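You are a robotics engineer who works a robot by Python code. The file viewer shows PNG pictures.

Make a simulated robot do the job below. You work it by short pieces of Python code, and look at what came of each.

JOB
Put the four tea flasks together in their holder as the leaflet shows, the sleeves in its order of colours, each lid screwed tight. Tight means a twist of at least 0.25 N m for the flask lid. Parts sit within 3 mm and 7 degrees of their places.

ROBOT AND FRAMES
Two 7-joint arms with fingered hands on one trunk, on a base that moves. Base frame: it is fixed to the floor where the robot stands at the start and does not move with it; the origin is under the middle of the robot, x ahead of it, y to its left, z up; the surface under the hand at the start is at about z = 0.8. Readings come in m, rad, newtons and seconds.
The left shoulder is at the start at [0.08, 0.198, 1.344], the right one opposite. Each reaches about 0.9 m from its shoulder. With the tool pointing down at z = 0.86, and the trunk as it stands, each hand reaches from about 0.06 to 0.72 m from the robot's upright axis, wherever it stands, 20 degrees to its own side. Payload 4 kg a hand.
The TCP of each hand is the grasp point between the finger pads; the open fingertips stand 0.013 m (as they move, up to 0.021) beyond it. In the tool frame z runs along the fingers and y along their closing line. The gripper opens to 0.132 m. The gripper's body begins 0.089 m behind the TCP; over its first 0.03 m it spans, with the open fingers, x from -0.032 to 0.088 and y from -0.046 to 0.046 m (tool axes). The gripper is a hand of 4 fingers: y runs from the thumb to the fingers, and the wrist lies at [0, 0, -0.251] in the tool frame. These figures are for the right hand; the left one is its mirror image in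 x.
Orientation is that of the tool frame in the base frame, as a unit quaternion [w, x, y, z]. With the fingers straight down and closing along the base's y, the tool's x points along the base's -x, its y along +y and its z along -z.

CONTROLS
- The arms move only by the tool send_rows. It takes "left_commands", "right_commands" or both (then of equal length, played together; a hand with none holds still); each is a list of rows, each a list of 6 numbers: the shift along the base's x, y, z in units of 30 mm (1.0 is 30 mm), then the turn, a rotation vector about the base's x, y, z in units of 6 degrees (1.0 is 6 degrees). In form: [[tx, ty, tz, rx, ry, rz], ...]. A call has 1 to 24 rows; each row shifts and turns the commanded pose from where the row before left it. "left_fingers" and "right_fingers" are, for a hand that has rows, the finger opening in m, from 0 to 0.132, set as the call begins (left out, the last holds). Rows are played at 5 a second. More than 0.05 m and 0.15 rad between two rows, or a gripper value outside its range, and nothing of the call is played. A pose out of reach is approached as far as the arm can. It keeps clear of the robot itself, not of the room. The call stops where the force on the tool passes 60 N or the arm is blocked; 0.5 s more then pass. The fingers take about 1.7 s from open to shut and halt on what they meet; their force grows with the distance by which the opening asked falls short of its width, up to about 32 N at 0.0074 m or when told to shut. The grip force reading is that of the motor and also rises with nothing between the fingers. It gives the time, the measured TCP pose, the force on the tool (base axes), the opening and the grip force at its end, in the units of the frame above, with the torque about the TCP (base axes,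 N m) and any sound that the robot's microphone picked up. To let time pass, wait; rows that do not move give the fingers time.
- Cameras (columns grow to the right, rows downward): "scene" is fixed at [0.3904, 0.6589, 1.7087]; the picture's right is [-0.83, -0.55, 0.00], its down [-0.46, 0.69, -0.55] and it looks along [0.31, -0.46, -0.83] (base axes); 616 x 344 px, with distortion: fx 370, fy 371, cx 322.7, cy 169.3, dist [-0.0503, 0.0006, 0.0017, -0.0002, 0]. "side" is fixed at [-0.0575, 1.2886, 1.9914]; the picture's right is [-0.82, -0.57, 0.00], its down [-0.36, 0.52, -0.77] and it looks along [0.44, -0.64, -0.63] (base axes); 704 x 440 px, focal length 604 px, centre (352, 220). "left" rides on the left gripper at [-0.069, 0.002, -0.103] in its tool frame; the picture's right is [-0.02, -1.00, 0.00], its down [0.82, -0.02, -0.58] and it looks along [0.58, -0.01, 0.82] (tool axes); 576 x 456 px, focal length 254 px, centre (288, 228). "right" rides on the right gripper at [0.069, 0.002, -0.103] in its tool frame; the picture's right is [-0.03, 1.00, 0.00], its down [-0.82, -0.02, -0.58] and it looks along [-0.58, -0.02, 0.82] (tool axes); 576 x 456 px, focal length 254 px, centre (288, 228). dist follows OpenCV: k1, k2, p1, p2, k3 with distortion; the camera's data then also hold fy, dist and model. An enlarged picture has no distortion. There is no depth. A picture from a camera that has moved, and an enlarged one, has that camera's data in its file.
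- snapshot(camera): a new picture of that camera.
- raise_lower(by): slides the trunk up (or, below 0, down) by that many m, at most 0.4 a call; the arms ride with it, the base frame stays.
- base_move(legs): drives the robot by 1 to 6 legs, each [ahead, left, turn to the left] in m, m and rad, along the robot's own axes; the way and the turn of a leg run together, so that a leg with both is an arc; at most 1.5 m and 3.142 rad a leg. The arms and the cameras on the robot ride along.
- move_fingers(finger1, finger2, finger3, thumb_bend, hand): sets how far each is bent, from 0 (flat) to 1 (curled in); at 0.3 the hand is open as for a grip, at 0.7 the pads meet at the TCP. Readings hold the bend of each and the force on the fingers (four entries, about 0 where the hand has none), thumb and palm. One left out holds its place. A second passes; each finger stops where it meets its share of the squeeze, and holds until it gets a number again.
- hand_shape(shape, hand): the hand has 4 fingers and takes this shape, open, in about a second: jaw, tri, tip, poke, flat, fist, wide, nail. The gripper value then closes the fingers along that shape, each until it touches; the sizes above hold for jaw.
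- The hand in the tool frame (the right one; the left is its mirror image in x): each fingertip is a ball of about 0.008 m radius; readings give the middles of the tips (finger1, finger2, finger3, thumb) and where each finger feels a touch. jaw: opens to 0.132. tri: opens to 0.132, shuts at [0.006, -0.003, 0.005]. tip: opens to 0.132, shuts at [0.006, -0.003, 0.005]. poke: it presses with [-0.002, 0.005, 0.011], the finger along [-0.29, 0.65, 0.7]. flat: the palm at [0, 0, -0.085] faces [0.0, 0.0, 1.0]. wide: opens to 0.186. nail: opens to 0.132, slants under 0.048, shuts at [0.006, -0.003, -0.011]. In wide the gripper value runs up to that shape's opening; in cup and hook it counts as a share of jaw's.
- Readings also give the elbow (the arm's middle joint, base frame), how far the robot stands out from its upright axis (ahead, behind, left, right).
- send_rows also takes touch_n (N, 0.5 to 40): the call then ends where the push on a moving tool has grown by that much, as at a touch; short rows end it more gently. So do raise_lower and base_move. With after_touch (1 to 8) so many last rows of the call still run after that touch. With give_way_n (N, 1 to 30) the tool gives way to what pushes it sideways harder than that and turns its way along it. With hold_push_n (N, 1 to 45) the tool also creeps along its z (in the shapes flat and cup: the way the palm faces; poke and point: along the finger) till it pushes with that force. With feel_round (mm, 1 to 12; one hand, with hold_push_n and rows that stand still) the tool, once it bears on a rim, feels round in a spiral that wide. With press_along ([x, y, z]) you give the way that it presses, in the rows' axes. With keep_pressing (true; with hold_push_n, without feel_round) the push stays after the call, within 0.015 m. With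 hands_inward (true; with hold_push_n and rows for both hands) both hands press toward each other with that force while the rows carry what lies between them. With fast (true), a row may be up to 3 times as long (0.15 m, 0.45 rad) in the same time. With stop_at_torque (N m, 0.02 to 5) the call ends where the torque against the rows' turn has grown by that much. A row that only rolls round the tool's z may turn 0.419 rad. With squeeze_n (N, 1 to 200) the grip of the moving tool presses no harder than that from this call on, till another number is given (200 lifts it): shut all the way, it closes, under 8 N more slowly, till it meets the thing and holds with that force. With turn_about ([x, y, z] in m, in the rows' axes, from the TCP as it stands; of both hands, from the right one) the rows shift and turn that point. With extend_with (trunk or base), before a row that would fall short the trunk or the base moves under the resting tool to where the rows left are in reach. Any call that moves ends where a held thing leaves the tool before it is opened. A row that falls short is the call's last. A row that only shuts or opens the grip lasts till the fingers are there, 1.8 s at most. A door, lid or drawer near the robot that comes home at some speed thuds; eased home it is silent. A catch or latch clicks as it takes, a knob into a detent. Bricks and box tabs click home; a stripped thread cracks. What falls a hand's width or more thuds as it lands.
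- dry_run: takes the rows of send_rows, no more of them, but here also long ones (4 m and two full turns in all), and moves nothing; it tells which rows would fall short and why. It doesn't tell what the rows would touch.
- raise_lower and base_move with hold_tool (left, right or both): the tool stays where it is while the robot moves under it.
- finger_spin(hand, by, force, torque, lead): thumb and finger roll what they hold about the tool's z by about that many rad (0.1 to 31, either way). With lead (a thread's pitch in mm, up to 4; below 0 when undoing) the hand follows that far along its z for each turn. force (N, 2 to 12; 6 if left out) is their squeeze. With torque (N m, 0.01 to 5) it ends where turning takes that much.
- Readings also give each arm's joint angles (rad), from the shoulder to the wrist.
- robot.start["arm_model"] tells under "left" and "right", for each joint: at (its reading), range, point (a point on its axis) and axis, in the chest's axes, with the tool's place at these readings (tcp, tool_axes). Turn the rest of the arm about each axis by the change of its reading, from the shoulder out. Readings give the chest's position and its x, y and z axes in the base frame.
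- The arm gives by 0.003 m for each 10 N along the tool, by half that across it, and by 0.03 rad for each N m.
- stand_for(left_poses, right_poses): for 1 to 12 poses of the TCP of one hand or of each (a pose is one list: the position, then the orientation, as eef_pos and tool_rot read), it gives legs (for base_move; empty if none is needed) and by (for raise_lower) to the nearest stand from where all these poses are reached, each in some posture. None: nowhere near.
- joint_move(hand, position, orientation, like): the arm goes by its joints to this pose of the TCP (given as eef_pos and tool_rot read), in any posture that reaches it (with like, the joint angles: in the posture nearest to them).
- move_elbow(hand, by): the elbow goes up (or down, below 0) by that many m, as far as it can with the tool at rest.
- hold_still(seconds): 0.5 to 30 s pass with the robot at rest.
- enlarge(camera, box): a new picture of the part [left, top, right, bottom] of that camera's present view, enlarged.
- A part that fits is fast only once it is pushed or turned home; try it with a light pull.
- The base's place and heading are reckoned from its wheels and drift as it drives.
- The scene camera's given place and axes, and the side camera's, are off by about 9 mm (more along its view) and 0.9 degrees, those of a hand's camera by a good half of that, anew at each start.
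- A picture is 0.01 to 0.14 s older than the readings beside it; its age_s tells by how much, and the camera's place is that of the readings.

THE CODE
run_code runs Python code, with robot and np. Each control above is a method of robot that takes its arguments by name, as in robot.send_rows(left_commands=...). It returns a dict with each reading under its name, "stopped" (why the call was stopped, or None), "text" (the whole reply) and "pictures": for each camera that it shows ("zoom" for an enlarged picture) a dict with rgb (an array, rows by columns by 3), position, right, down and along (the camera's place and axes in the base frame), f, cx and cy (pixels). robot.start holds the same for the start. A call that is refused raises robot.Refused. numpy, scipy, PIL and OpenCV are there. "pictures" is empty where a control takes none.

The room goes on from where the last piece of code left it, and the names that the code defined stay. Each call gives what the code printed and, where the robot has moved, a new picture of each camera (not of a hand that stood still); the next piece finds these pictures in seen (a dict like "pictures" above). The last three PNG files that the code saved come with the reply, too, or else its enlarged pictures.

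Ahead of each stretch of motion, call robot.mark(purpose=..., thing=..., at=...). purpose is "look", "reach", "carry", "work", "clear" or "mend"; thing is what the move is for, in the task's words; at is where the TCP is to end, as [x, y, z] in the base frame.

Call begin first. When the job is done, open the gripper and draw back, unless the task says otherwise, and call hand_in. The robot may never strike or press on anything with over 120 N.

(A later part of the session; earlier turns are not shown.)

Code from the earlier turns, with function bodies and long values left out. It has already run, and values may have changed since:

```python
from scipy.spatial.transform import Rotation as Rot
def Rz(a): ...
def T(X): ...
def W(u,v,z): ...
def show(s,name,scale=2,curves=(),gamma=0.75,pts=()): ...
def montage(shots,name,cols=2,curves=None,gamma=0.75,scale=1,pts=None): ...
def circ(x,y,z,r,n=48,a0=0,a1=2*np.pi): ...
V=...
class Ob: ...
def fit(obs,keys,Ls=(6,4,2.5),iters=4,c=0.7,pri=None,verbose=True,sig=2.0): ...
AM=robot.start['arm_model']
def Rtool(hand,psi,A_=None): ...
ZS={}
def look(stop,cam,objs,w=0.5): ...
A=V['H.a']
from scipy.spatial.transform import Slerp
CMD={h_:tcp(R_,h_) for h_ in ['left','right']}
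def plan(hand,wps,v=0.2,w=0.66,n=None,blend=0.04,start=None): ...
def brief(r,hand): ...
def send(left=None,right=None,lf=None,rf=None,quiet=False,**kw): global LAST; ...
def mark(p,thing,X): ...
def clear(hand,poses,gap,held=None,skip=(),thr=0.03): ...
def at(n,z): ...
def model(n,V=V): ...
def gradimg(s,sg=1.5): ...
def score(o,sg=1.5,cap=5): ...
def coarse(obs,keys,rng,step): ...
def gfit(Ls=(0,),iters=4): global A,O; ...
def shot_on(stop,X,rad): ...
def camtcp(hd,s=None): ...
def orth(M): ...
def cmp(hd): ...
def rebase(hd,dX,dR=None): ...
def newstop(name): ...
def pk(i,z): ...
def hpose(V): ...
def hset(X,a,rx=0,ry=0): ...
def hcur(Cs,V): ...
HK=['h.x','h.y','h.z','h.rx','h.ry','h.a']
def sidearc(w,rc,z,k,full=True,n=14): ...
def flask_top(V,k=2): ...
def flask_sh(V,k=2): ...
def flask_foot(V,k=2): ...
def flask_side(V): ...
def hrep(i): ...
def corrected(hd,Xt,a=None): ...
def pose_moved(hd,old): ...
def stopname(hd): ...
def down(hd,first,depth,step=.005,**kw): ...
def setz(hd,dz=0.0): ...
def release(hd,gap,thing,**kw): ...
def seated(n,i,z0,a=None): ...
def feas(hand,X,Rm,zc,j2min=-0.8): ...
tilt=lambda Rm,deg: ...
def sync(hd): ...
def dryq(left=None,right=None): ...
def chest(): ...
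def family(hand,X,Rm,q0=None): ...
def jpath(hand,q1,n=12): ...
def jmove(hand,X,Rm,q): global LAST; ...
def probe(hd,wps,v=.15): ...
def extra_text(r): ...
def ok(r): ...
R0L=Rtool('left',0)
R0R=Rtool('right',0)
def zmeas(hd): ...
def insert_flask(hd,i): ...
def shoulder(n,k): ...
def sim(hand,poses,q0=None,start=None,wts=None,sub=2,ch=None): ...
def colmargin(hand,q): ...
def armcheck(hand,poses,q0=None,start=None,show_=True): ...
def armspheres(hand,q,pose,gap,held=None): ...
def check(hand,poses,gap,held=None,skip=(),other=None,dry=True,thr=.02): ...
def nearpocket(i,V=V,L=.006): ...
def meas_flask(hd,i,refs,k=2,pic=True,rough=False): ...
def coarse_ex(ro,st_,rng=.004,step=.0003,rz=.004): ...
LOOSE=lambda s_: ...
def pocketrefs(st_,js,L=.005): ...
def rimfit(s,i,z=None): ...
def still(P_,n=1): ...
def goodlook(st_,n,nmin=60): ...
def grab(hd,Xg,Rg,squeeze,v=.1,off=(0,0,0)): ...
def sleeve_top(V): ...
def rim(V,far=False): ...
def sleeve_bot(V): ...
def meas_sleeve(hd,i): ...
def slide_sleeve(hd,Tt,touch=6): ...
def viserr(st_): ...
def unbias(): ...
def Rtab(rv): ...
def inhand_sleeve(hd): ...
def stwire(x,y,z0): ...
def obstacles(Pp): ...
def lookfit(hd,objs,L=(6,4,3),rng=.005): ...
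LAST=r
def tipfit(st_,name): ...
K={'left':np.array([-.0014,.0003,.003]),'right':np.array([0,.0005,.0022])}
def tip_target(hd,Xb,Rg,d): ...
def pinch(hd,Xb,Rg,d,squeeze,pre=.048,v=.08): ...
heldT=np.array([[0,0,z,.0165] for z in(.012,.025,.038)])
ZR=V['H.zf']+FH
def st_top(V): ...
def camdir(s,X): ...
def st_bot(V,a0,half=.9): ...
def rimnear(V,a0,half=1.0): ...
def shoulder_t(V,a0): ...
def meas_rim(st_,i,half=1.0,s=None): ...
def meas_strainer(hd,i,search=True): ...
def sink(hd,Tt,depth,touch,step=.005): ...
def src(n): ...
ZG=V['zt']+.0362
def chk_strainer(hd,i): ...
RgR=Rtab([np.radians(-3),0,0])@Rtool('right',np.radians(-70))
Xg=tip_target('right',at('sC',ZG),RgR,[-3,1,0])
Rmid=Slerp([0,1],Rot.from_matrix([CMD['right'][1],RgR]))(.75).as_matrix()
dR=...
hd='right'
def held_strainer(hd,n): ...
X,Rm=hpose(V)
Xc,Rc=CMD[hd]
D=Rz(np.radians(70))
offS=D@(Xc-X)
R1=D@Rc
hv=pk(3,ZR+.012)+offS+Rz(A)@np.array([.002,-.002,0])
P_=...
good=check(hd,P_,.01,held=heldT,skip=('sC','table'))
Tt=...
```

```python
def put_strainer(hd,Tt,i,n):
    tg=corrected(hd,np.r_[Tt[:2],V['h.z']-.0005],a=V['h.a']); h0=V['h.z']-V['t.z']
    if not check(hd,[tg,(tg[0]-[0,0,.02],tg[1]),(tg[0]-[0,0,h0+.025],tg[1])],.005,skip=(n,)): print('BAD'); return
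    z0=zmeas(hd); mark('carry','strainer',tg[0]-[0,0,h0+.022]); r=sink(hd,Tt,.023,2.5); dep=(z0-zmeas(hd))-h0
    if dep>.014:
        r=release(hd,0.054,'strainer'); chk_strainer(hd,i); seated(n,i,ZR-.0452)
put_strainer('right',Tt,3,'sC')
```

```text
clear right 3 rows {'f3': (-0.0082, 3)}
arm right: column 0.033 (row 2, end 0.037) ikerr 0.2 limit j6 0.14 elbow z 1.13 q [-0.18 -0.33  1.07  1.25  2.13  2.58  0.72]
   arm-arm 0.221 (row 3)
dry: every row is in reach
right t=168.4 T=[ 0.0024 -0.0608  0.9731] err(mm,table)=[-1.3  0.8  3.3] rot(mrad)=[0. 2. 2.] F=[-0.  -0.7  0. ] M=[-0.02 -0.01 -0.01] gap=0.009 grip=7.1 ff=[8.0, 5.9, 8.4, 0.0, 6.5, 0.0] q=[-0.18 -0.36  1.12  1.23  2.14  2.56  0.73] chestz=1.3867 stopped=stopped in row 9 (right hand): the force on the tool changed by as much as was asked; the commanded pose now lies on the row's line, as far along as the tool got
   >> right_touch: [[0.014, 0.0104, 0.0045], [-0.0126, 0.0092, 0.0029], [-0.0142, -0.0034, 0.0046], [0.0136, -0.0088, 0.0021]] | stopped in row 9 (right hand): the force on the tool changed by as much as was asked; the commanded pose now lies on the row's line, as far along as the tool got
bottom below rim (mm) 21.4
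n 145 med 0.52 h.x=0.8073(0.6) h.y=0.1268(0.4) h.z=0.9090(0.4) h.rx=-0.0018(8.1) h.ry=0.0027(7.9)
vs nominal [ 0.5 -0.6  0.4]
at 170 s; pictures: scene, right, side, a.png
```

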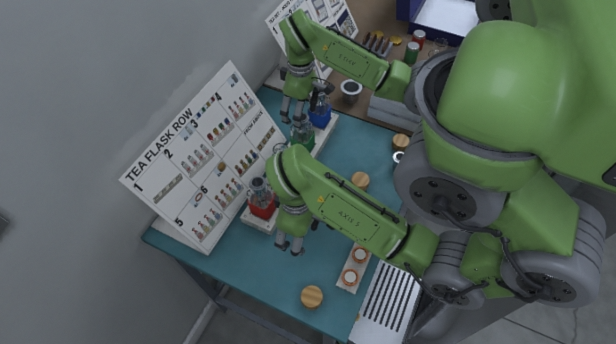

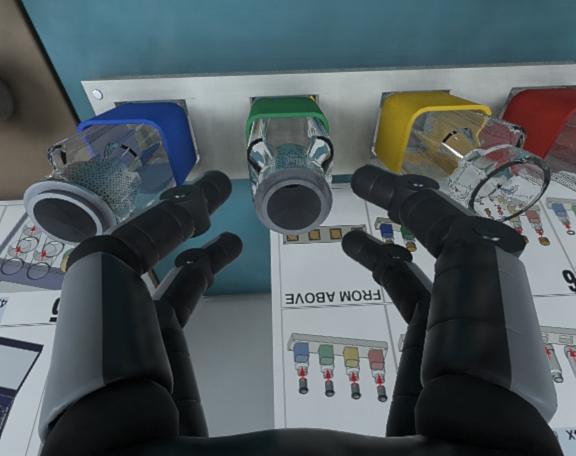

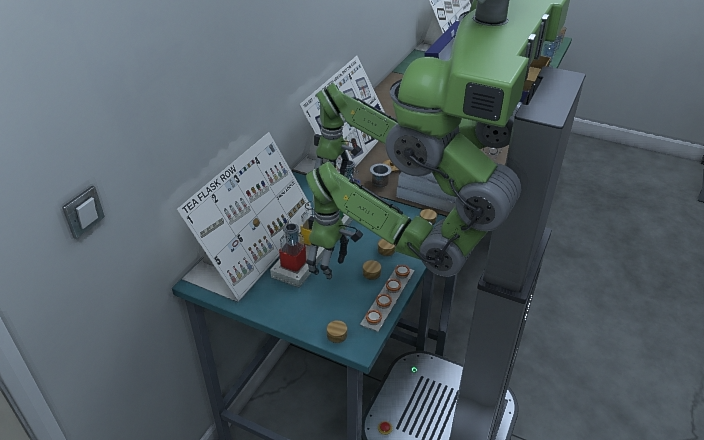

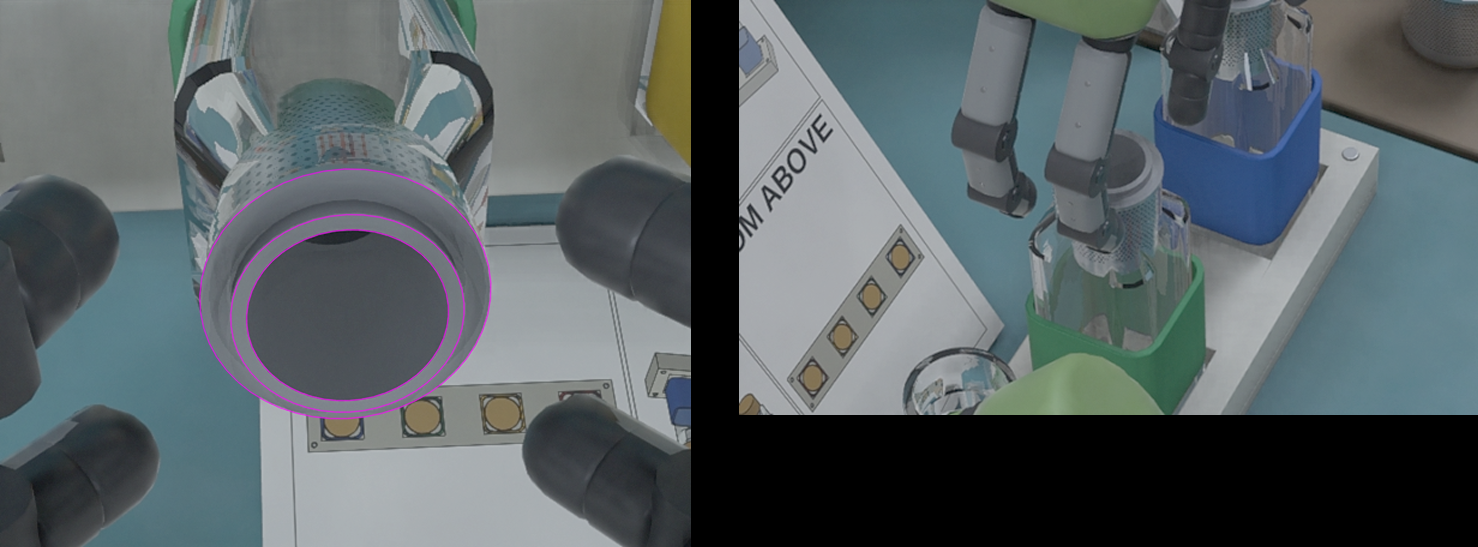

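```python
c0,CA=chest(); print(T(c0),np.round(CA,3), {k:v for k,v in LAST.items() if 'base' in k or 'stand' in k})
def tour(hd,back,dz,pts,lat=0):
    sh=Rz(A)@np.array([-back,lat,dz]); start=(CMD[hd][0]+sh,CMD[hd][1]); q=np.array(LAST[hd+'_joint angles']); R0=Rtool(hd,0); out=[]
    lo,hi=np.array(AM[hd]['range']).T
    for nm,X in pts:
        mid=(start[0]+X)/2; mid[2]=max(start[0][2],X[2])+.02
        P_=plan(hd,[(mid,R0,.05),(X,R0)],start=start,n=6); S=sim(hd,P_,q,start,sub=1,ch=(c0+sh,CA)); q=S[-1][0]; start=(X,R0)
        lm=np.min([np.minimum(q_-lo,hi-q_) for q_,e in S],0)
        out.append(f"{nm}:{min(colmargin(hd,q_) for q_,e in S)*1000:.0f}/j{np.argmin(lm)+1} {lm.min():.2f}"+('!' if max(e for q_,e in S)>.001 else ''))
    print(hd,back,dz,' '.join(out))
RP=[('sB',at('sB',.84)),('P2',pk(2,1.0)),('r4',at('r4',.823)),('P4',pk(4,.975)),('r3',at('r3',.823)),('P3',pk(3,.975)),('lC',at('lC',.818)),('P3',pk(3,.975)),('lD',at('lD',.818)),('P4',pk(4,.975))]
LP=[('r1',at('r1',.823)),('P1',pk(1,.975)),('r2',at('r2',.823)),('P2',pk(2,.975)),('lA',at('lA',.818)),('P1',pk(1,.975)),('lB',at('lB',.818)),('P2',pk(2,.975))]
for back in (.1,.14,.18):
    for dz in (0,.04):
        tour('right',back,dz,RP); tour('left',back,dz,LP)
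```

```text
[-0.4534  0.0594  1.3867] [[ 0.989 -0.15   0.001]
 [ 0.15   0.989  0.   ]
 [-0.001 -0.     1.   ]] {'stands out': [0.512, 0.275, 0.275, 0.276]}
right 0.1 0 sB:17/j6 0.21 P2:30/j6 0.07 r4:62/j6 0.00 P4:48/j6 0.00 r3:47/j6 0.00 P3:66/j6 0.00 lC:53/j6 0.01 P3:58/j6 0.00 lD:12/j6 0.00 P4:15/j6 0.00
left 0.1 0 r1:23/j2 0.06 P1:27/j6 0.28 r2:37/j6 0.28 P2:54/j6 0.30 lA:5/j6 0.27 P1:7/j6 0.18 lB:54/j6 0.22 P2:57/j6 0.24
right 0.1 0.04 sB:17/j6 0.22 P2:29/j6 0.21 r4:69/j6 0.17 P4:45/j6 0.20 r3:55/j6 0.17 P3:68/j6 0.12 lC:67/j6 0.12 P3:69/j6 0.04 lD:38/j6 0.01 P4:42/j6 0.01
left 0.1 0.04 r1:23/j2 0.06 P1:26/j2 0.37 r2:36/j2 0.39 P2:58/j2 0.42 lA:8/j6 0.42 P1:10/j6 0.36 lB:53/j6 0.40 P2:56/j6 0.44
right 0.14 0 sB:15/j6 0.23 P2:26/j6 0.12 r4:60/j6 0.07 P4:45/j6 0.02 r3:56/j6 0.00 P3:73/j6 0.00 lC:81/j6 0.01 P3:85/j6 0.00 lD:33/j6 0.01 P4:38/j6 0.00
left 0.14 0 r1:20/j2 0.13 P1:23/j6 0.33 r2:42/j6 0.32 P2:53/j6 0.34 lA:20/j6 0.34 P1:22/j6 0.27 lB:53/j6 0.31 P2:58/j6 0.36
right 0.14 0.04 sB:15/j6 0.25 P2:25/j6 0.27 r4:62/j6 0.25 P4:50/j6 0.27 r3:59/j6 0.28 P3:76/j6 0.24 lC:74/j6 0.26 P3:76/j6 0.24 lD:47/j6 0.13 P4:51/j6 0.10
left 0.14 0.04 r1:20/j2 0.14 P1:22/j6 0.46 r2:41/j6 0.45 P2:51/j6 0.49 lA:24/j6 0.49 P1:26/j6 0.45 lB:56/j6 0.48 P2:58/j6 0.53
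right 0.18 0 sB:14/j6 0.25 P2:22/j6 0.18 r4:65/j6 0.18 P4:59/j6 0.13 r3:80/j6 0.11 P3:92/j6 0.03 lC:105/j6 0.06 P3:110/j6 0.01 lD:63/j6 0.01 P4:70/j6 0.00
left 0.18 0 r1:18/j2 0.16 P1:20/j6 0.37 r2:35/j6 0.38 P2:49/j6 0.39 lA:37/j6 0.41 P1:40/j6 0.37 lB:67/j6 0.42 P2:71/j6 0.48
right 0.18 0.04 sB:14/j6 0.25 P2:22/j6 0.32 r4:64/j5 0.35 P4:58/j6 0.35 r3:76/j5 0.35 P3:84/j6 0.35 lC:86/j5 0.34 P3:89/j5 0.40 lD:51/j6 0.30 P4:55/j6 0.31
left 0.18 0.04 r1:17/j2 0.17 P1:19/j6 0.51 r2:40/j6 0.52 P2:47/j4 0.41 lA:43/j4 0.55 P1:44/j4 0.54 lB:73/j6 0.59 P2:76/j4 0.41
at 170 s; pictures: none, as the robot has not moved
```

```python
mark('clear','strainer',CMD['right'][0]+[0,0,.04])
r=robot.raise_lower(by=.04); LAST=r; extra_text(r)
for h in CMD: CMD[h]=(CMD[h][0]+[0,0,.04],CMD[h][1]); brief(r,h)
if r['right_eef_pos'][2]>1.0 and not r['stopped']:
    c0,CA=chest(); mark('reach','strainer',CMD['right'][0]+CA@np.array([-.16,0,0]))
    r=robot.base_move(legs=[[-.16,0,0]]); LAST=r; print(r['text'][:300]); c1,CA1=chest()
    print(T(c1),np.arctan2(CA1[1,0],CA1[0,0]),np.arctan2(CA[1,0],CA[0,0]))
    for h in CMD: CMD[h]=(CMD[h][0]+np.r_[(c1-c0)[:2],0],CMD[h][1]); brief(r,h); cmp(h)
```

```text
left t=171.0 T=[-0.1501  0.2432  0.9899] err(mm,table)=[-0.1  1.2 -0.1] rot(mrad)=[-2.  0. -5.] F=[0.3 0.6 0.8] M=[-0.   -0.03  0.01] gap=0.046 grip=0.1 ff=[0.1, 0.0, 0.1, 0.0, 0.1, 0.1] q=[-0.06 -1.05  1.24  1.69  0.92 -2.4  -0.6 ] chestz=1.4253 stopped=None
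right t=171.0 T=[ 0.0027 -0.0609  1.0106] err(mm,table)=[-1.   0.8 -1.4] rot(mrad)=[0. 2. 4.] F=[-0.1  0.3 -0.5] M=[0.   0.02 0.  ] gap=0.0538 grip=0.0 ff=[0.0, 0.0, 0.1, 0.0, 0.1, 0.0] q=[-0.18 -0.36  1.13  1.22  2.14  2.56  0.73] chestz=1.4253 stopped=None
t: 172.6
left_eef_pos: [0.4595, 0.3783, 0.9892]
left_tool_rot: [0.002, 0.997, 0.077, -0.001]
left_contact_force: [0.0, -0.6, 0.1]
left_wrist_torque: [0.02, -0.01, -0.02]
left_finger_gap: 0.046
left_grip_force: 0.1
left_shape: jaw
left_bend: [0.56, 0.56, 0.56, 0.56]
left_finger forces: [0.1, 0.0, 0.0
[-0.6053  0.0576  1.4263] 0.15592606090690367 0.15107552031564855
left t=172.6 T=[-0.3056  0.2431  0.9892] err(mm,table)=[-3.2  3.  -0.8] rot(mrad)=[-4.  2.  3.] F=[-0.1 -0.6  0.1] M=[ 0.02 -0.01 -0.02] gap=0.046 grip=0.1 ff=[0.1, 0.0, 0.0, 0.0, 0.0, 0.0] q=[-0.06 -1.05  1.24  1.69  0.92 -2.4  -0.6 ] chestz=1.4263 stopped=None
   cam-tcp err [-3.4  2.1 -0.4] rot [-3.  1.  2.]
right t=172.6 T=[-0.1501 -0.0592  1.009 ] err(mm,table)=[-1.4  4.4 -3. ] rot(mrad)=[0. 6. 7.] F=[-0.4  1.1 -0.4] M=[0. 0. 0.] gap=0.0538 grip=0.0 ff=[0.0, 0.0, 0.0, 0.0, 0.1, 0.0] q=[-0.18 -0.36  1.13  1.22  2.14  2.56  0.73] chestz=1.4263 stopped=None
   cam-tcp err [-2.8  3.3 -2.7] rot [1. 4. 8.]
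at 173 s; pictures: scene, right, left, side
```

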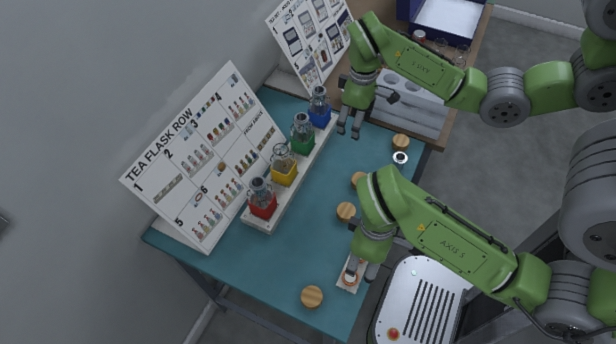

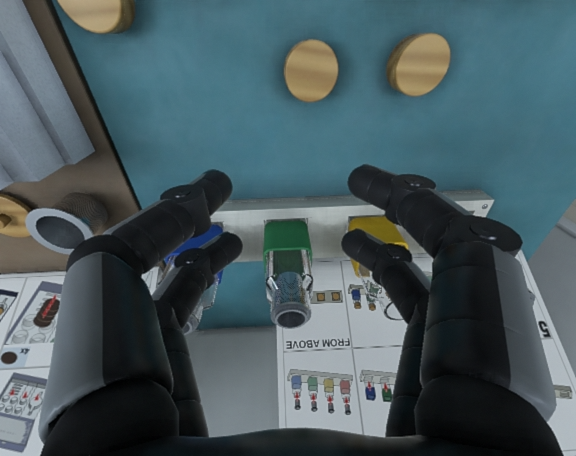

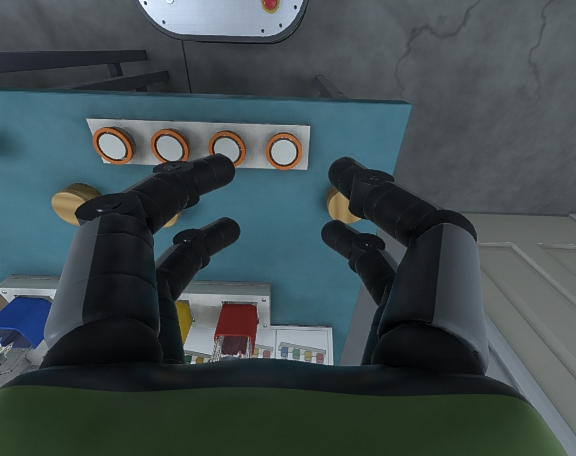

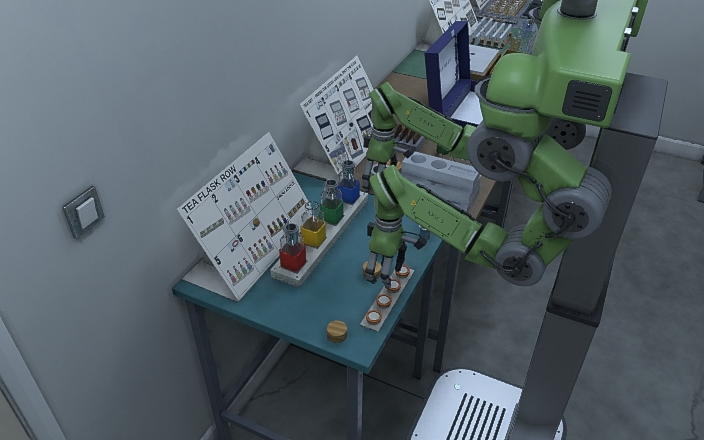

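```python
dl=np.arctan2(CA1[1,0],CA1[0,0])-np.arctan2(CA[1,0],CA[0,0])
for h in CMD:
    X,Rm=CMD[h]; CMD[h]=(c1+Rz(dl)@(X-c1),Rz(dl)@Rm); brief(LAST,h)
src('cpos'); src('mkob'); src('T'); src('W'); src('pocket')
sL=lookfit('left',['r1','r4'],rng=.01); viserr(sL)
sR_=lookfit('right',['lB','lC'],rng=.01); viserr(sR_)
montage([ZS[sL,'r1'],ZS[sL,'r4'],ZS[sR_,'lB'],ZS[sR_,'lC']],'a.png',2,[model('r1'),model('r4'),model('lB'),model('lC')],gamma=.7,scale=1.2)
```

```text
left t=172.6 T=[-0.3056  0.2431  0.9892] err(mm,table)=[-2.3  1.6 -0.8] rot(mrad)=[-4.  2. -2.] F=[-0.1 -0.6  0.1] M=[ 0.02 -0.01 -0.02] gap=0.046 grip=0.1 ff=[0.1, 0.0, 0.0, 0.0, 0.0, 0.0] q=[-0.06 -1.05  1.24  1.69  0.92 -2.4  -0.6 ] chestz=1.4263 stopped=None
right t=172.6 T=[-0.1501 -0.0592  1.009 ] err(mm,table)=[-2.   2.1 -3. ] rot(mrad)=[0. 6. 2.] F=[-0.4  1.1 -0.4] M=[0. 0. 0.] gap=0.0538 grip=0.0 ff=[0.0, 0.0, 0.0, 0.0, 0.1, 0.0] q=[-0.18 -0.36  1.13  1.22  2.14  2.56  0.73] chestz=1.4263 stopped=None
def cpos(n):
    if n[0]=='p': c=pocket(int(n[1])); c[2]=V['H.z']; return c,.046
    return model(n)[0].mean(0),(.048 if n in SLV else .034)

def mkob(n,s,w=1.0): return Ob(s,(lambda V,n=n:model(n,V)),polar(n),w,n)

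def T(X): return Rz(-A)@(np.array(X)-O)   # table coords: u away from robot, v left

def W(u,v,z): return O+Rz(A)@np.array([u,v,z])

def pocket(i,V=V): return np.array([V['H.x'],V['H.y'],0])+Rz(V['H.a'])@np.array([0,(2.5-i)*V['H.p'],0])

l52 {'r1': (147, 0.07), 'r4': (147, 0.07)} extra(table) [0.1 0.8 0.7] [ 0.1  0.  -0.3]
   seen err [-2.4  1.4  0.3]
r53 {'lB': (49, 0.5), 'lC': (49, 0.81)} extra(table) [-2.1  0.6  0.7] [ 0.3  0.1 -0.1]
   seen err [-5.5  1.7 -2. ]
at 173 s; pictures: a.png
```

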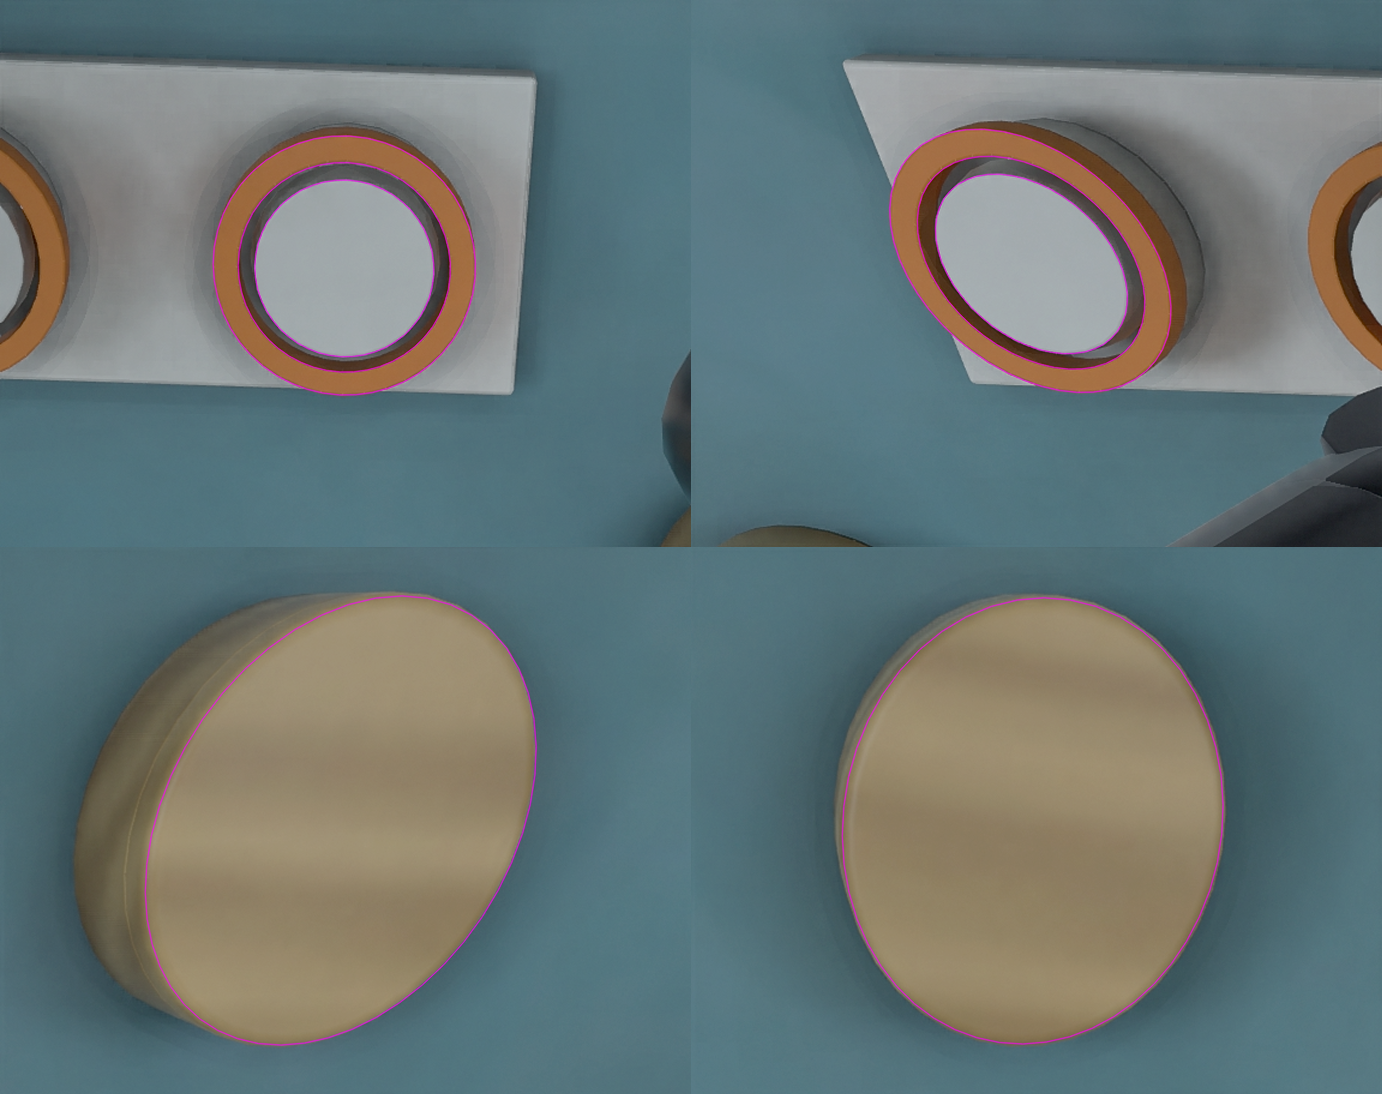

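```python
rebase('left',[-2,1.5,0]); rebase('right',[-2,1.8,-1.5])
RgR=R0R; XhR=tip_target('right',at('sB',ZG+.045),RgR,[-2.5,1,0]); XhL=tip_target('left',at('r1',V['rg.z']+.03),R0L,[0,0,0])
PR=still(plan('right',[(XhR+[0,0,.035],RgR,.03),(XhR,RgR)])); PL=still(plan('left',[(XhL+[0,0,.03],R0L,.03),(XhL,R0L)],n=len(PR)-1))
g=check('right',PR,.054,other=PL); clear('left',PL,.046)
if g:
    mark('reach','strainer',XhR-[0,0,.045]); r=send(left=PL,right=PR)
    sR_=lookfit('right',['sB']); dR=viserr(sR_); sL=lookfit('left',['r1']); dL=viserr(sL)
    montage([ZS[sR_,'sB'],ZS[sL,'r1']],'a.png',2,[model('sB'),model('r1')],gamma=.7,scale=1.2)
```

```text
clear right 8 rows {}
arm right: column 0.014 (row 7, end 0.014) ikerr 0.1 limit j6 0.33 elbow z 1.13 q [-0.02 -0.69  0.8   1.59  2.43  2.1   0.88]
arm left: column 0.019 (row 7, end 0.019) ikerr 0.2 limit j2 0.15 elbow z 1.14 q [-0.06 -0.71  0.83  1.47  0.63 -1.94 -0.88]
   arm-arm 0.214 (row 1)
dry: every row is in reach
clear left 8 rows {'r1': (0.021, 7), 'r2': (0.0221, 7)}
left t=175.2 T=[-0.2816  0.2407  0.8561] err(mm,table)=[-4.2  0.5  0.6] rot(mrad)=[-4. -2.  1.] F=[-0.3  0.3 -0.5] M=[ 0.01 -0.    0.02] gap=0.046 grip=0.0 ff=[0.0, 0.0, 0.1, 0.0, 0.1, 0.1] q=[-0.07 -0.7   0.81  1.51  0.65 -1.97 -0.86] chestz=1.4227 stopped=None
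right t=175.2 T=[-0.2777 -0.135   0.8874] err(mm,table)=[-3.9 -0.8  2.7] rot(mrad)=[0. 4. 1.] F=[-0.4  0.3 -0.7] M=[0.   0.03 0.01] gap=0.0538 grip=0.1 ff=[0.0, 0.0, 0.0, 0.0, 0.0, 0.0] q=[-0.01 -0.73  0.86  1.57  2.43  2.1   0.87] chestz=1.4227 stopped=None
r54 {'sB': (98, 0.09)} extra(table) [-1.   1.2 -0.9] [0. 0. 0.]
   seen err [-6.3  0.7  2.2]
l55 {'r1': (147, 0.09)} extra(table) [0.5 1.  0.9] [ 0. -0.  0.]
   seen err [-4.2 -0.   2. ]
at 175 s; pictures: scene, right, left, side, a.png
```

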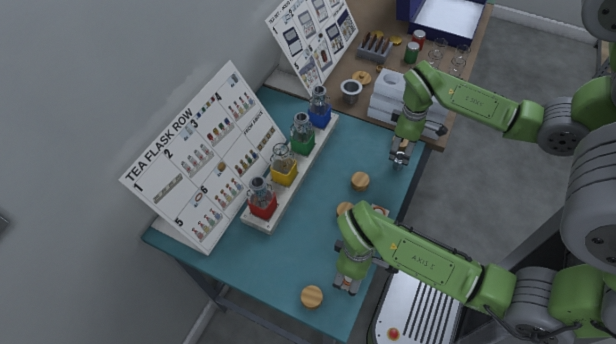

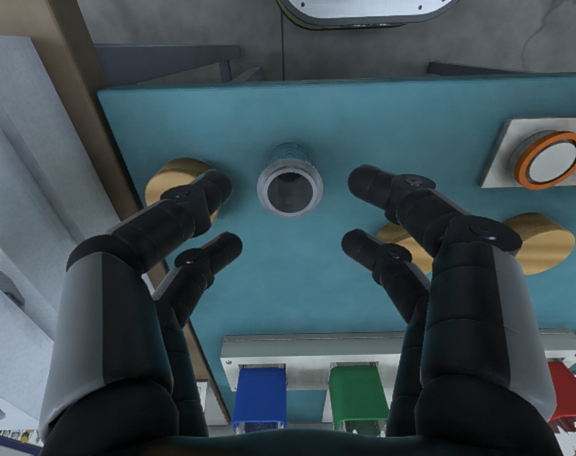

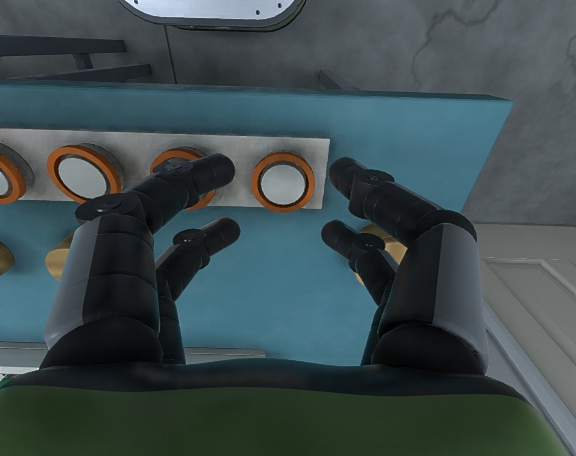

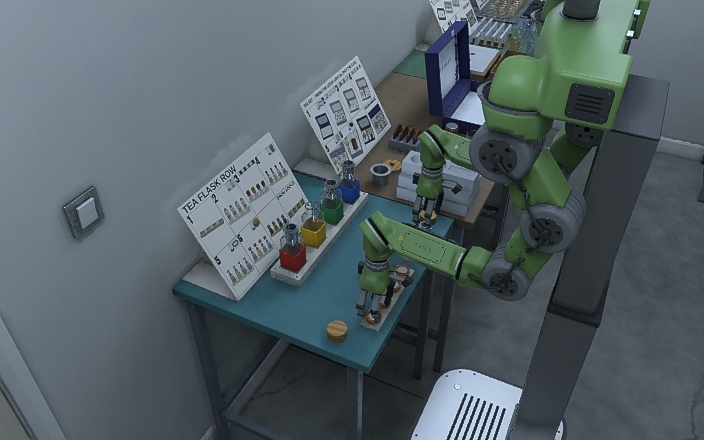

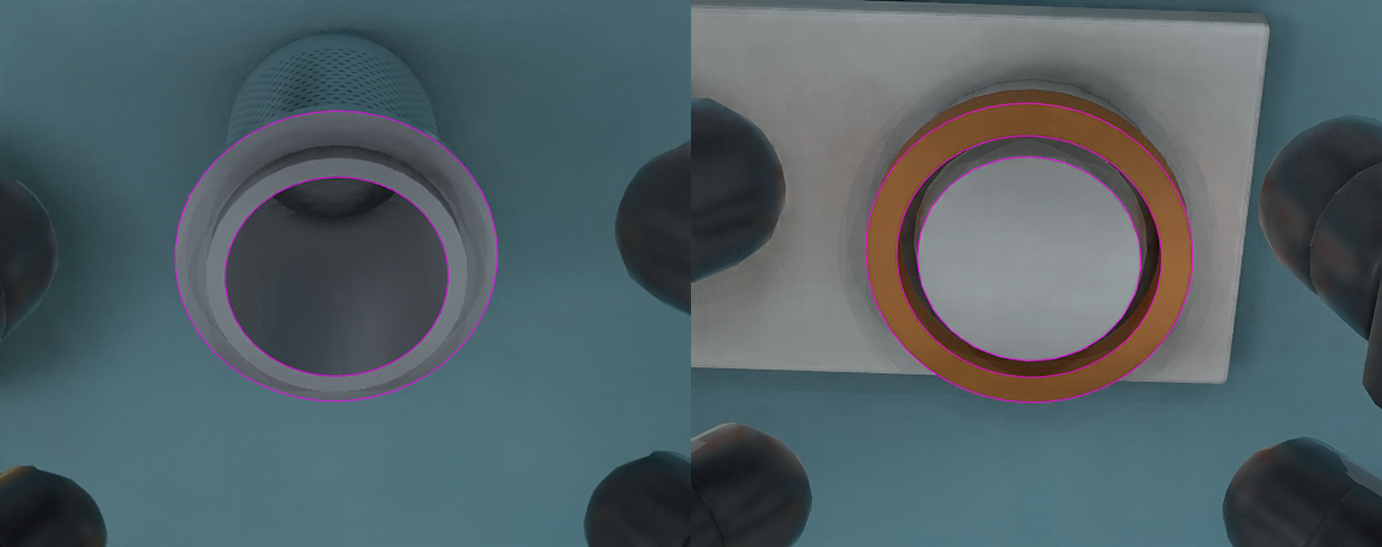

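```python
s=ZS[sL,'r1']; a0=camdir(s,at('r1',V['rg.z'])); V['rg.h']=.004; V['po.r']=.019; V['po.z']=V['zt']+.004
fn=lambda V:[circ(V['r1.x'],V['r1.y'],V['rg.z']-V['rg.h'],V['rg.ro'],30,a0-.7,a0+.7),circ(V['r1.x'],V['r1.y'],V['rg.z']-V['rg.h'],V['rg.ri'],30,a0+np.pi-.6,a0+np.pi+.6)]
o=Ob(s,fn); coarse([o],['rg.h'],.0015,.0002); fit([o],['rg.h'],Ls=(3,2))
show(s,'b.png',2,fn(V),gamma=.6)
hd='right'; r=pinch(hd,at('sB',ZG+.0005),RgR,dR,7,pre=.054); held_strainer(hd,'sB')
```

```text
n 62 med 0.27 rg.h=0.0047(0.1)
clear right 5 rows {'sB': (0.0072, 5), 'lD': (0.0093, 5)}
right t=177.1 T=[-0.2748 -0.1344  0.8378] err(mm,table)=[-4.8 -0.5 -0.2] rot(mrad)=[0. 4. 1.] F=[-0.2 -0.1  0.3] M=[ 0.02 -0.01  0.04] gap=0.0538 grip=0.1 ff=[0.1, 0.0, 0.0, 0.0, 0.1, 0.0] q=[-0.01 -0.64  0.73  1.49  2.52  1.93  0.96] chestz=1.4227 stopped=None
NOT CLOSED
n 147 med 0.35 h.x=0.5466(0.5) h.y=0.0110(0.3) h.z=0.7939(0.3) h.rx=0.0014(7.0) h.ry=0.0000(6.9)
[ 1.7 -0.5 -2.4] [ -4.7   0.7 -44.1]
at 177 s; pictures: scene, right, side, b.png, a.png
```

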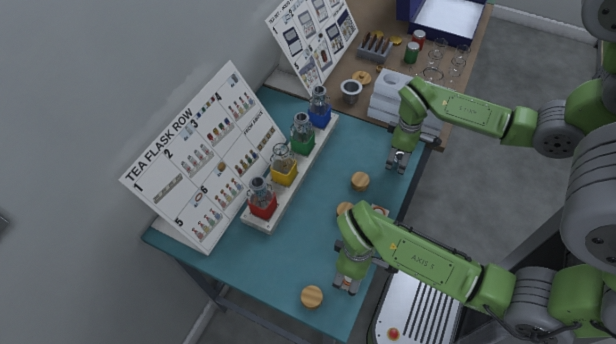

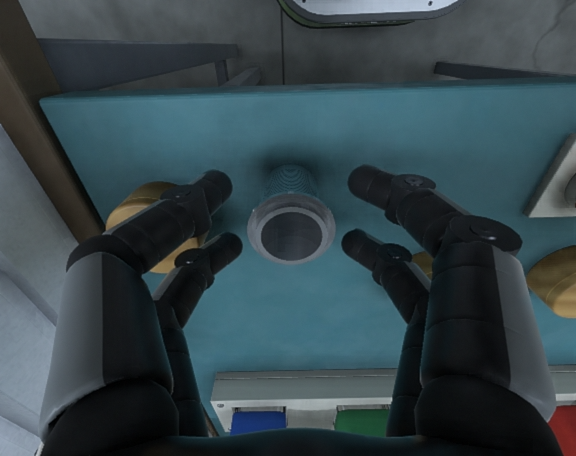

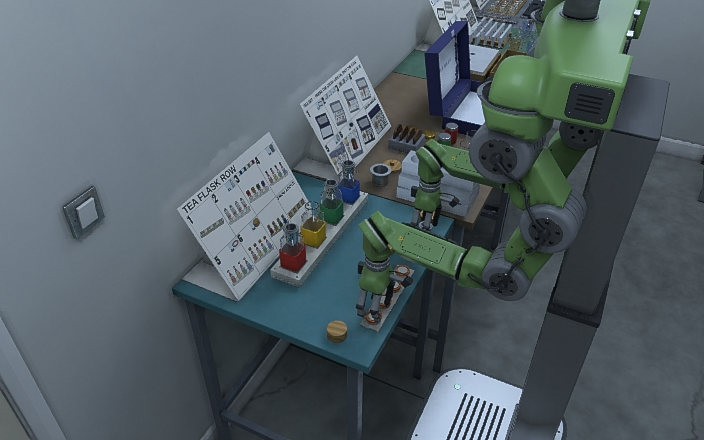

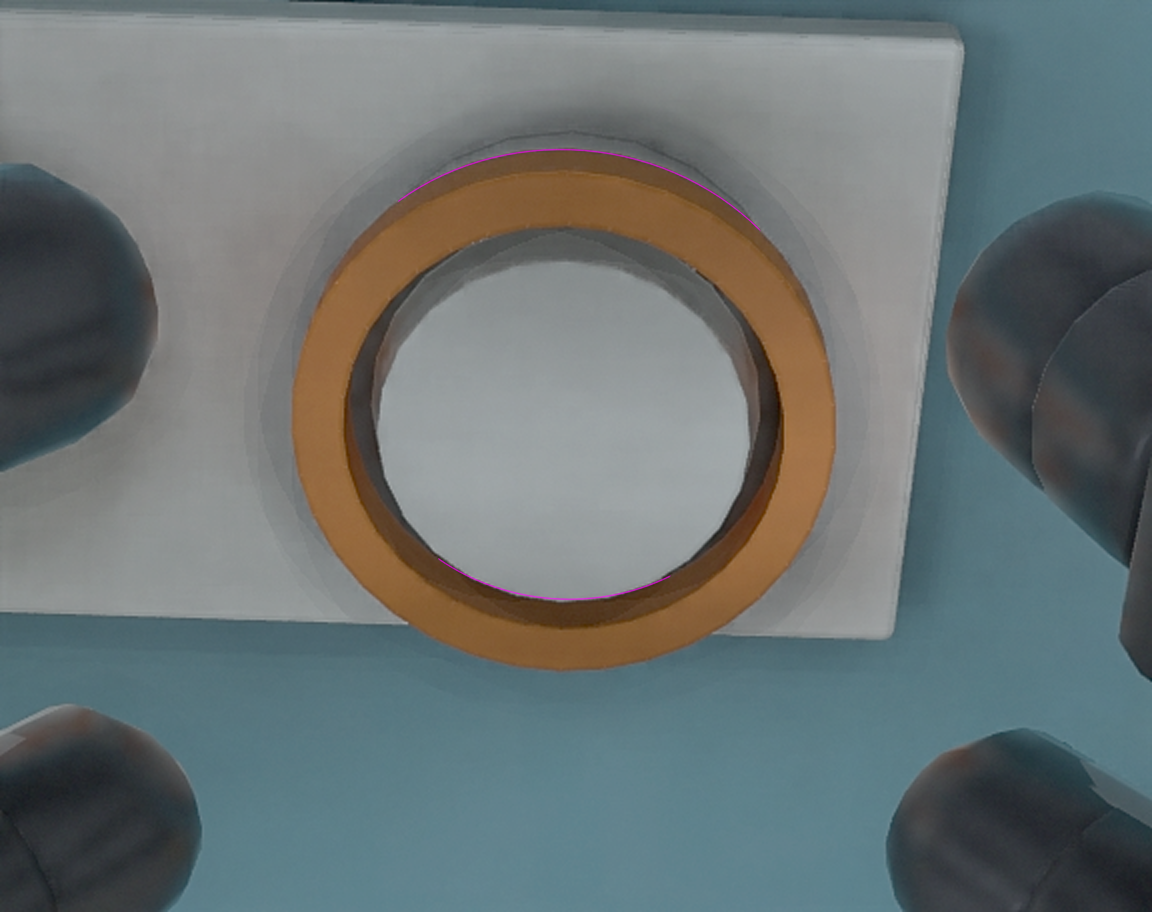

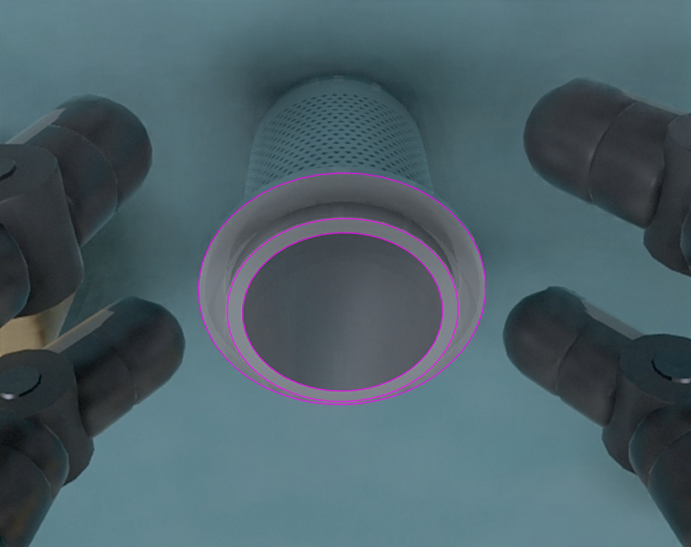

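```python
rebase('right',[-4,0,0]); rebase('left',[-4,0,0]); dL=dL+np.array([4,0,0])
ZRG=V['rg.z']-.0024
XgL=tip_target('left',at('r1',ZRG),R0L,dL*[1,1,.5]); PL=still(plan('left',[(XgL,R0L)],v=.08)); clear('left',PL,.046,thr=.012)
mark('reach','gasket ring',XgL); r=send(left=PL)
sL=lookfit('left',['r1']); dL=viserr(sL); print('left remaining',np.round(Rz(-A)@(tip_target('left',at('r1',ZRG),R0L,dL)-CMD['left'][0])*1000,1))
sR_=lookfit('right',['sB']); dR=viserr(sR_); print('right remaining',np.round(Rz(-A)@(tip_target('right',at('sB',ZG),R0R,dR)-CMD['right'][0])*1000,1))
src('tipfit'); print(r['left_fingertips'])
s=shot_on(sL,at('r1',ZRG),.055); show(s,'a.png',2,model('r1'),gamma=.6)
```

```text
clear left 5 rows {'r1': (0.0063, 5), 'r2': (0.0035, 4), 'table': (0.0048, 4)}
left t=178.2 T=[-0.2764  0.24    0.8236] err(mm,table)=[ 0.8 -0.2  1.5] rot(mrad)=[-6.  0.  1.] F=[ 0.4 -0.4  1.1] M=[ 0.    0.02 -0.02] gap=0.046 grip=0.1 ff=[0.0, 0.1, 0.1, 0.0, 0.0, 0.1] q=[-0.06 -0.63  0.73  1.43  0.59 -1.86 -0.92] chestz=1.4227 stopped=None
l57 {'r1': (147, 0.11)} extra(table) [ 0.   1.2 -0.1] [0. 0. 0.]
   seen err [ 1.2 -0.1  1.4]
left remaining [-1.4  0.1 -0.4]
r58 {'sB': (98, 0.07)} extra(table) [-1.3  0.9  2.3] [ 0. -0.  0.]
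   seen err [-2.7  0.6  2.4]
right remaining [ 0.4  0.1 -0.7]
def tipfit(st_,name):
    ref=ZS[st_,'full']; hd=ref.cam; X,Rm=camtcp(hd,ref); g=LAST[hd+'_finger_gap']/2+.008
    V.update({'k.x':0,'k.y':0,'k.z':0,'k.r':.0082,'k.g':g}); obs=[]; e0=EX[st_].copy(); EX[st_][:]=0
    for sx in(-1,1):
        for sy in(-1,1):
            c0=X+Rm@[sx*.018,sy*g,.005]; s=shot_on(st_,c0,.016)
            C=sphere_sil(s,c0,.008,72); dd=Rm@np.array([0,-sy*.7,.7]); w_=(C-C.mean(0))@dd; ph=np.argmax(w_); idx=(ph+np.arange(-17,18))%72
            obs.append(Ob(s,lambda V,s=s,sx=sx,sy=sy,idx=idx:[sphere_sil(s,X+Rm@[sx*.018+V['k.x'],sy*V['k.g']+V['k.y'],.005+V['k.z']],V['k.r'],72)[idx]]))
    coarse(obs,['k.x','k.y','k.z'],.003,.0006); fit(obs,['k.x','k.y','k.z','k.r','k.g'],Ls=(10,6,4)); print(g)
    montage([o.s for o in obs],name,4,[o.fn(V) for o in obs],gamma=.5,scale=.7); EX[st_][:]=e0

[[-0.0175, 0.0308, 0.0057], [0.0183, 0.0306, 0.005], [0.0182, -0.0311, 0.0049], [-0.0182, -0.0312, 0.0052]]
at 178 s; pictures: scene, left, side, a.png
```

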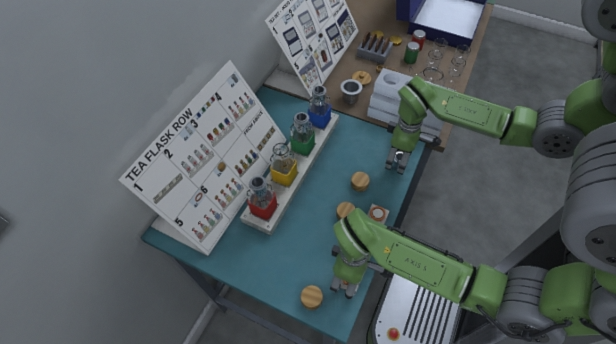

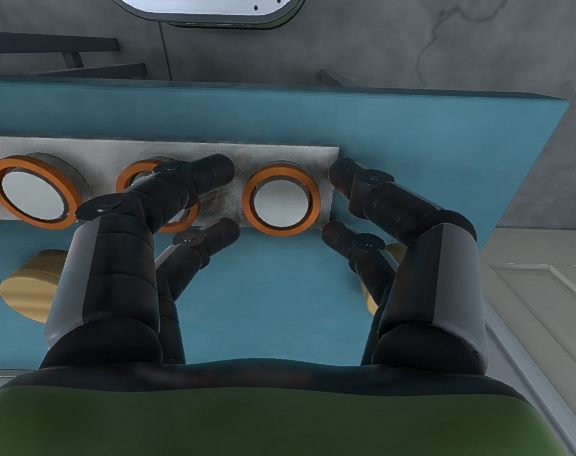

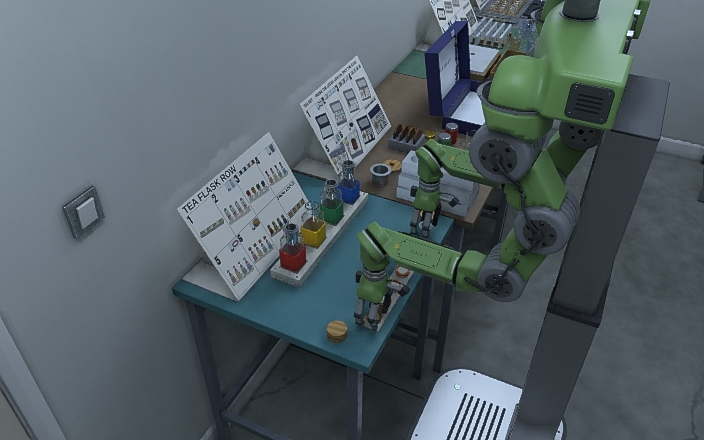

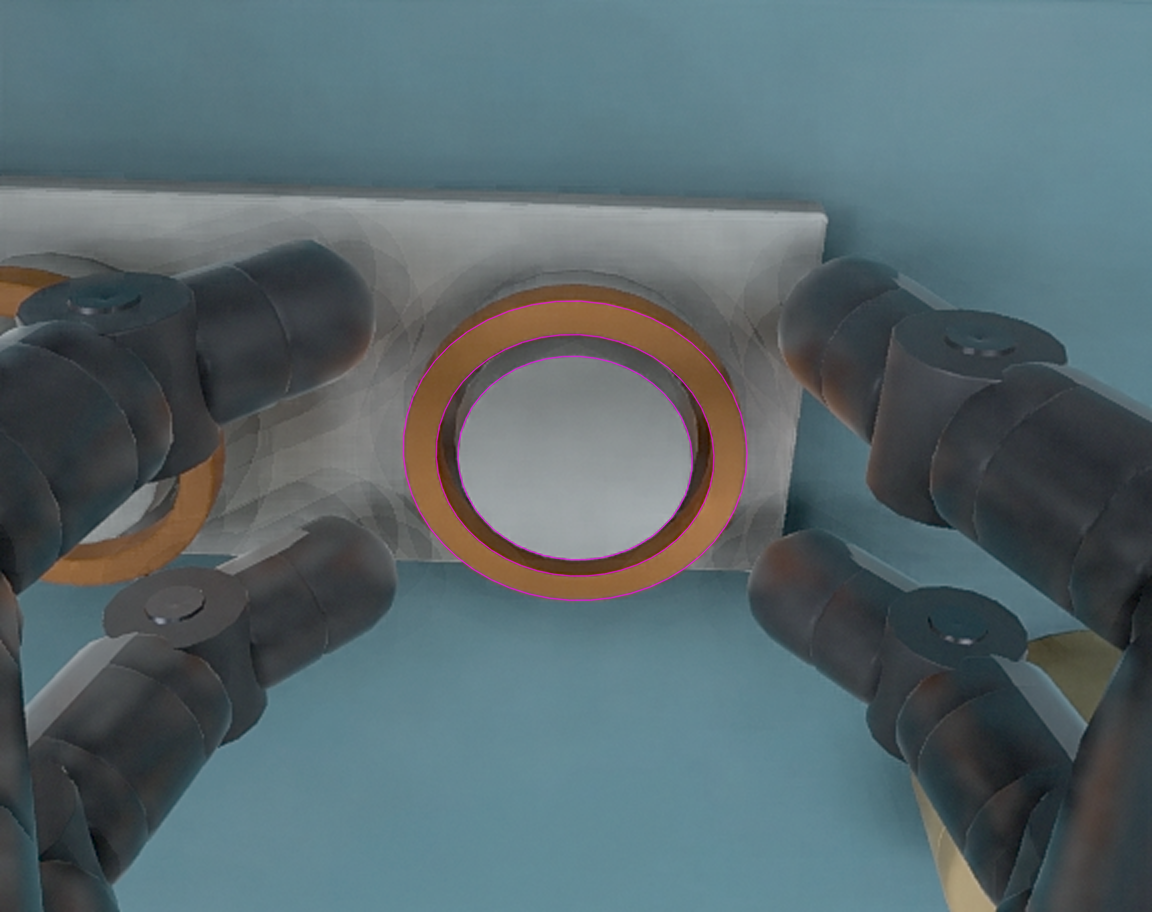

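```python
mark('reach','strainer and gasket ring',CMD['right'][0])
r=send(left=[(CMD['left'][0]+Rz(A)@np.array([-.001,0,-.0008]),R0L)],right=[(CMD['right'][0]+[0,0,-.0005],R0R)],lf=0.0,rf=0.0,squeeze_n=4.5); print(r['left_fingertips'],r['right_fingertips'])
held_strainer('right','sB'); HS={k:V[k] for k in HK}
def rg_top(V): return hcur([circ(0,0,V['rg.h'],V['rg.ro']),circ(0,0,V['rg.h'],V['rg.ri'])],V)
def held_ring(hd,X0,rng=(.005,.005,.004),name='b.png'):
    st_=stopname(hd); look(st_,hd,[]); hset(X0,A); s=shot_on(st_,X0,.036); o=Ob(s,rg_top)
    coarse([o],['h.x','h.y','h.z'],list(rng),[.0006,.0006,.001]); fit([o],['h.x','h.y','h.z'],Ls=(6,4),verbose=False); fit([o],HK[:5],Ls=(4,3),verbose=False)
    X,Rm=hpose(V); Xc,Rc=camtcp(hd,ZS[st_,'full']); mid=X+Rm[:,2]*V['rg.h']/2
    print('ring',len(o.res()),np.median(np.abs(o.res())).round(2),'mid in tool (mm, less K)',np.round((Rc.T@(mid-Xc)-K[hd])*1000,2),'tilt',np.round([V['h.rx'],V['h.ry']],3),'tips z',[t[2] for t in LAST[hd+'_fingertips']])
    if name: show(s,name,1.5,rg_top(V),gamma=.6)
    return st_,s,o
held_ring('left',at('r1',V['rg.z']-V['rg.h'])); HR={k:V[k] for k in HK}
```

```text
left t=178.8 T=[-0.2778  0.2398  0.8217] err(mm,table)=[ 0.4 -0.4  0.4] rot(mrad)=[-4. -2.  1.] F=[-0.5  0.3 -0.6] M=[ 0.02 -0.02  0.03] gap=0.0336 grip=0.0 ff=[0.1, 0.0, 0.0, 0.0, 0.0, 0.1] q=[-0.07 -0.64  0.73  1.44  0.59 -1.85 -0.92] chestz=1.4227 stopped=None
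right t=178.8 T=[-0.2743 -0.1334  0.8388] err(mm,table)=[-0.3  0.5  1.3] rot(mrad)=[0. 4. 1.] F=[0.8 0.3 0.6] M=[0. 0. 0.] gap=0.0412 grip=0.0 ff=[0.1, 0.0, 0.0, 0.1, 0.0, 0.0] q=[-0.01 -0.64  0.73  1.49  2.52  1.93  0.96] chestz=1.4227 stopped=None
[[-0.0179, 0.0249, 0.0052], [0.0183, 0.0258, 0.0045], [0.0181, -0.0249, 0.0048], [-0.0185, -0.0239, 0.0055]] [[0.018, 0.0285, 0.0053], [-0.0172, 0.0298, 0.005], [-0.0181, -0.0291, 0.0058], [0.0182, -0.0278, 0.0053]]
n 147 med 0.34 h.x=0.5459(0.5) h.y=0.0100(0.3) h.z=0.7957(0.3) h.rx=0.0013(7.0) h.ry=0.0006(6.8)
[ 0.8 -1.4 -0.6] [ -1.5  -0.2 -41.8]
ring 95 0.19 mid in tool (mm, less K) [1.19 0.54 4.76] tilt [-0.003 -0.005] tips z [0.0052, 0.0045, 0.0048, 0.0055]
at 180 s; pictures: scene, right, left, side, a.png, b.png
```

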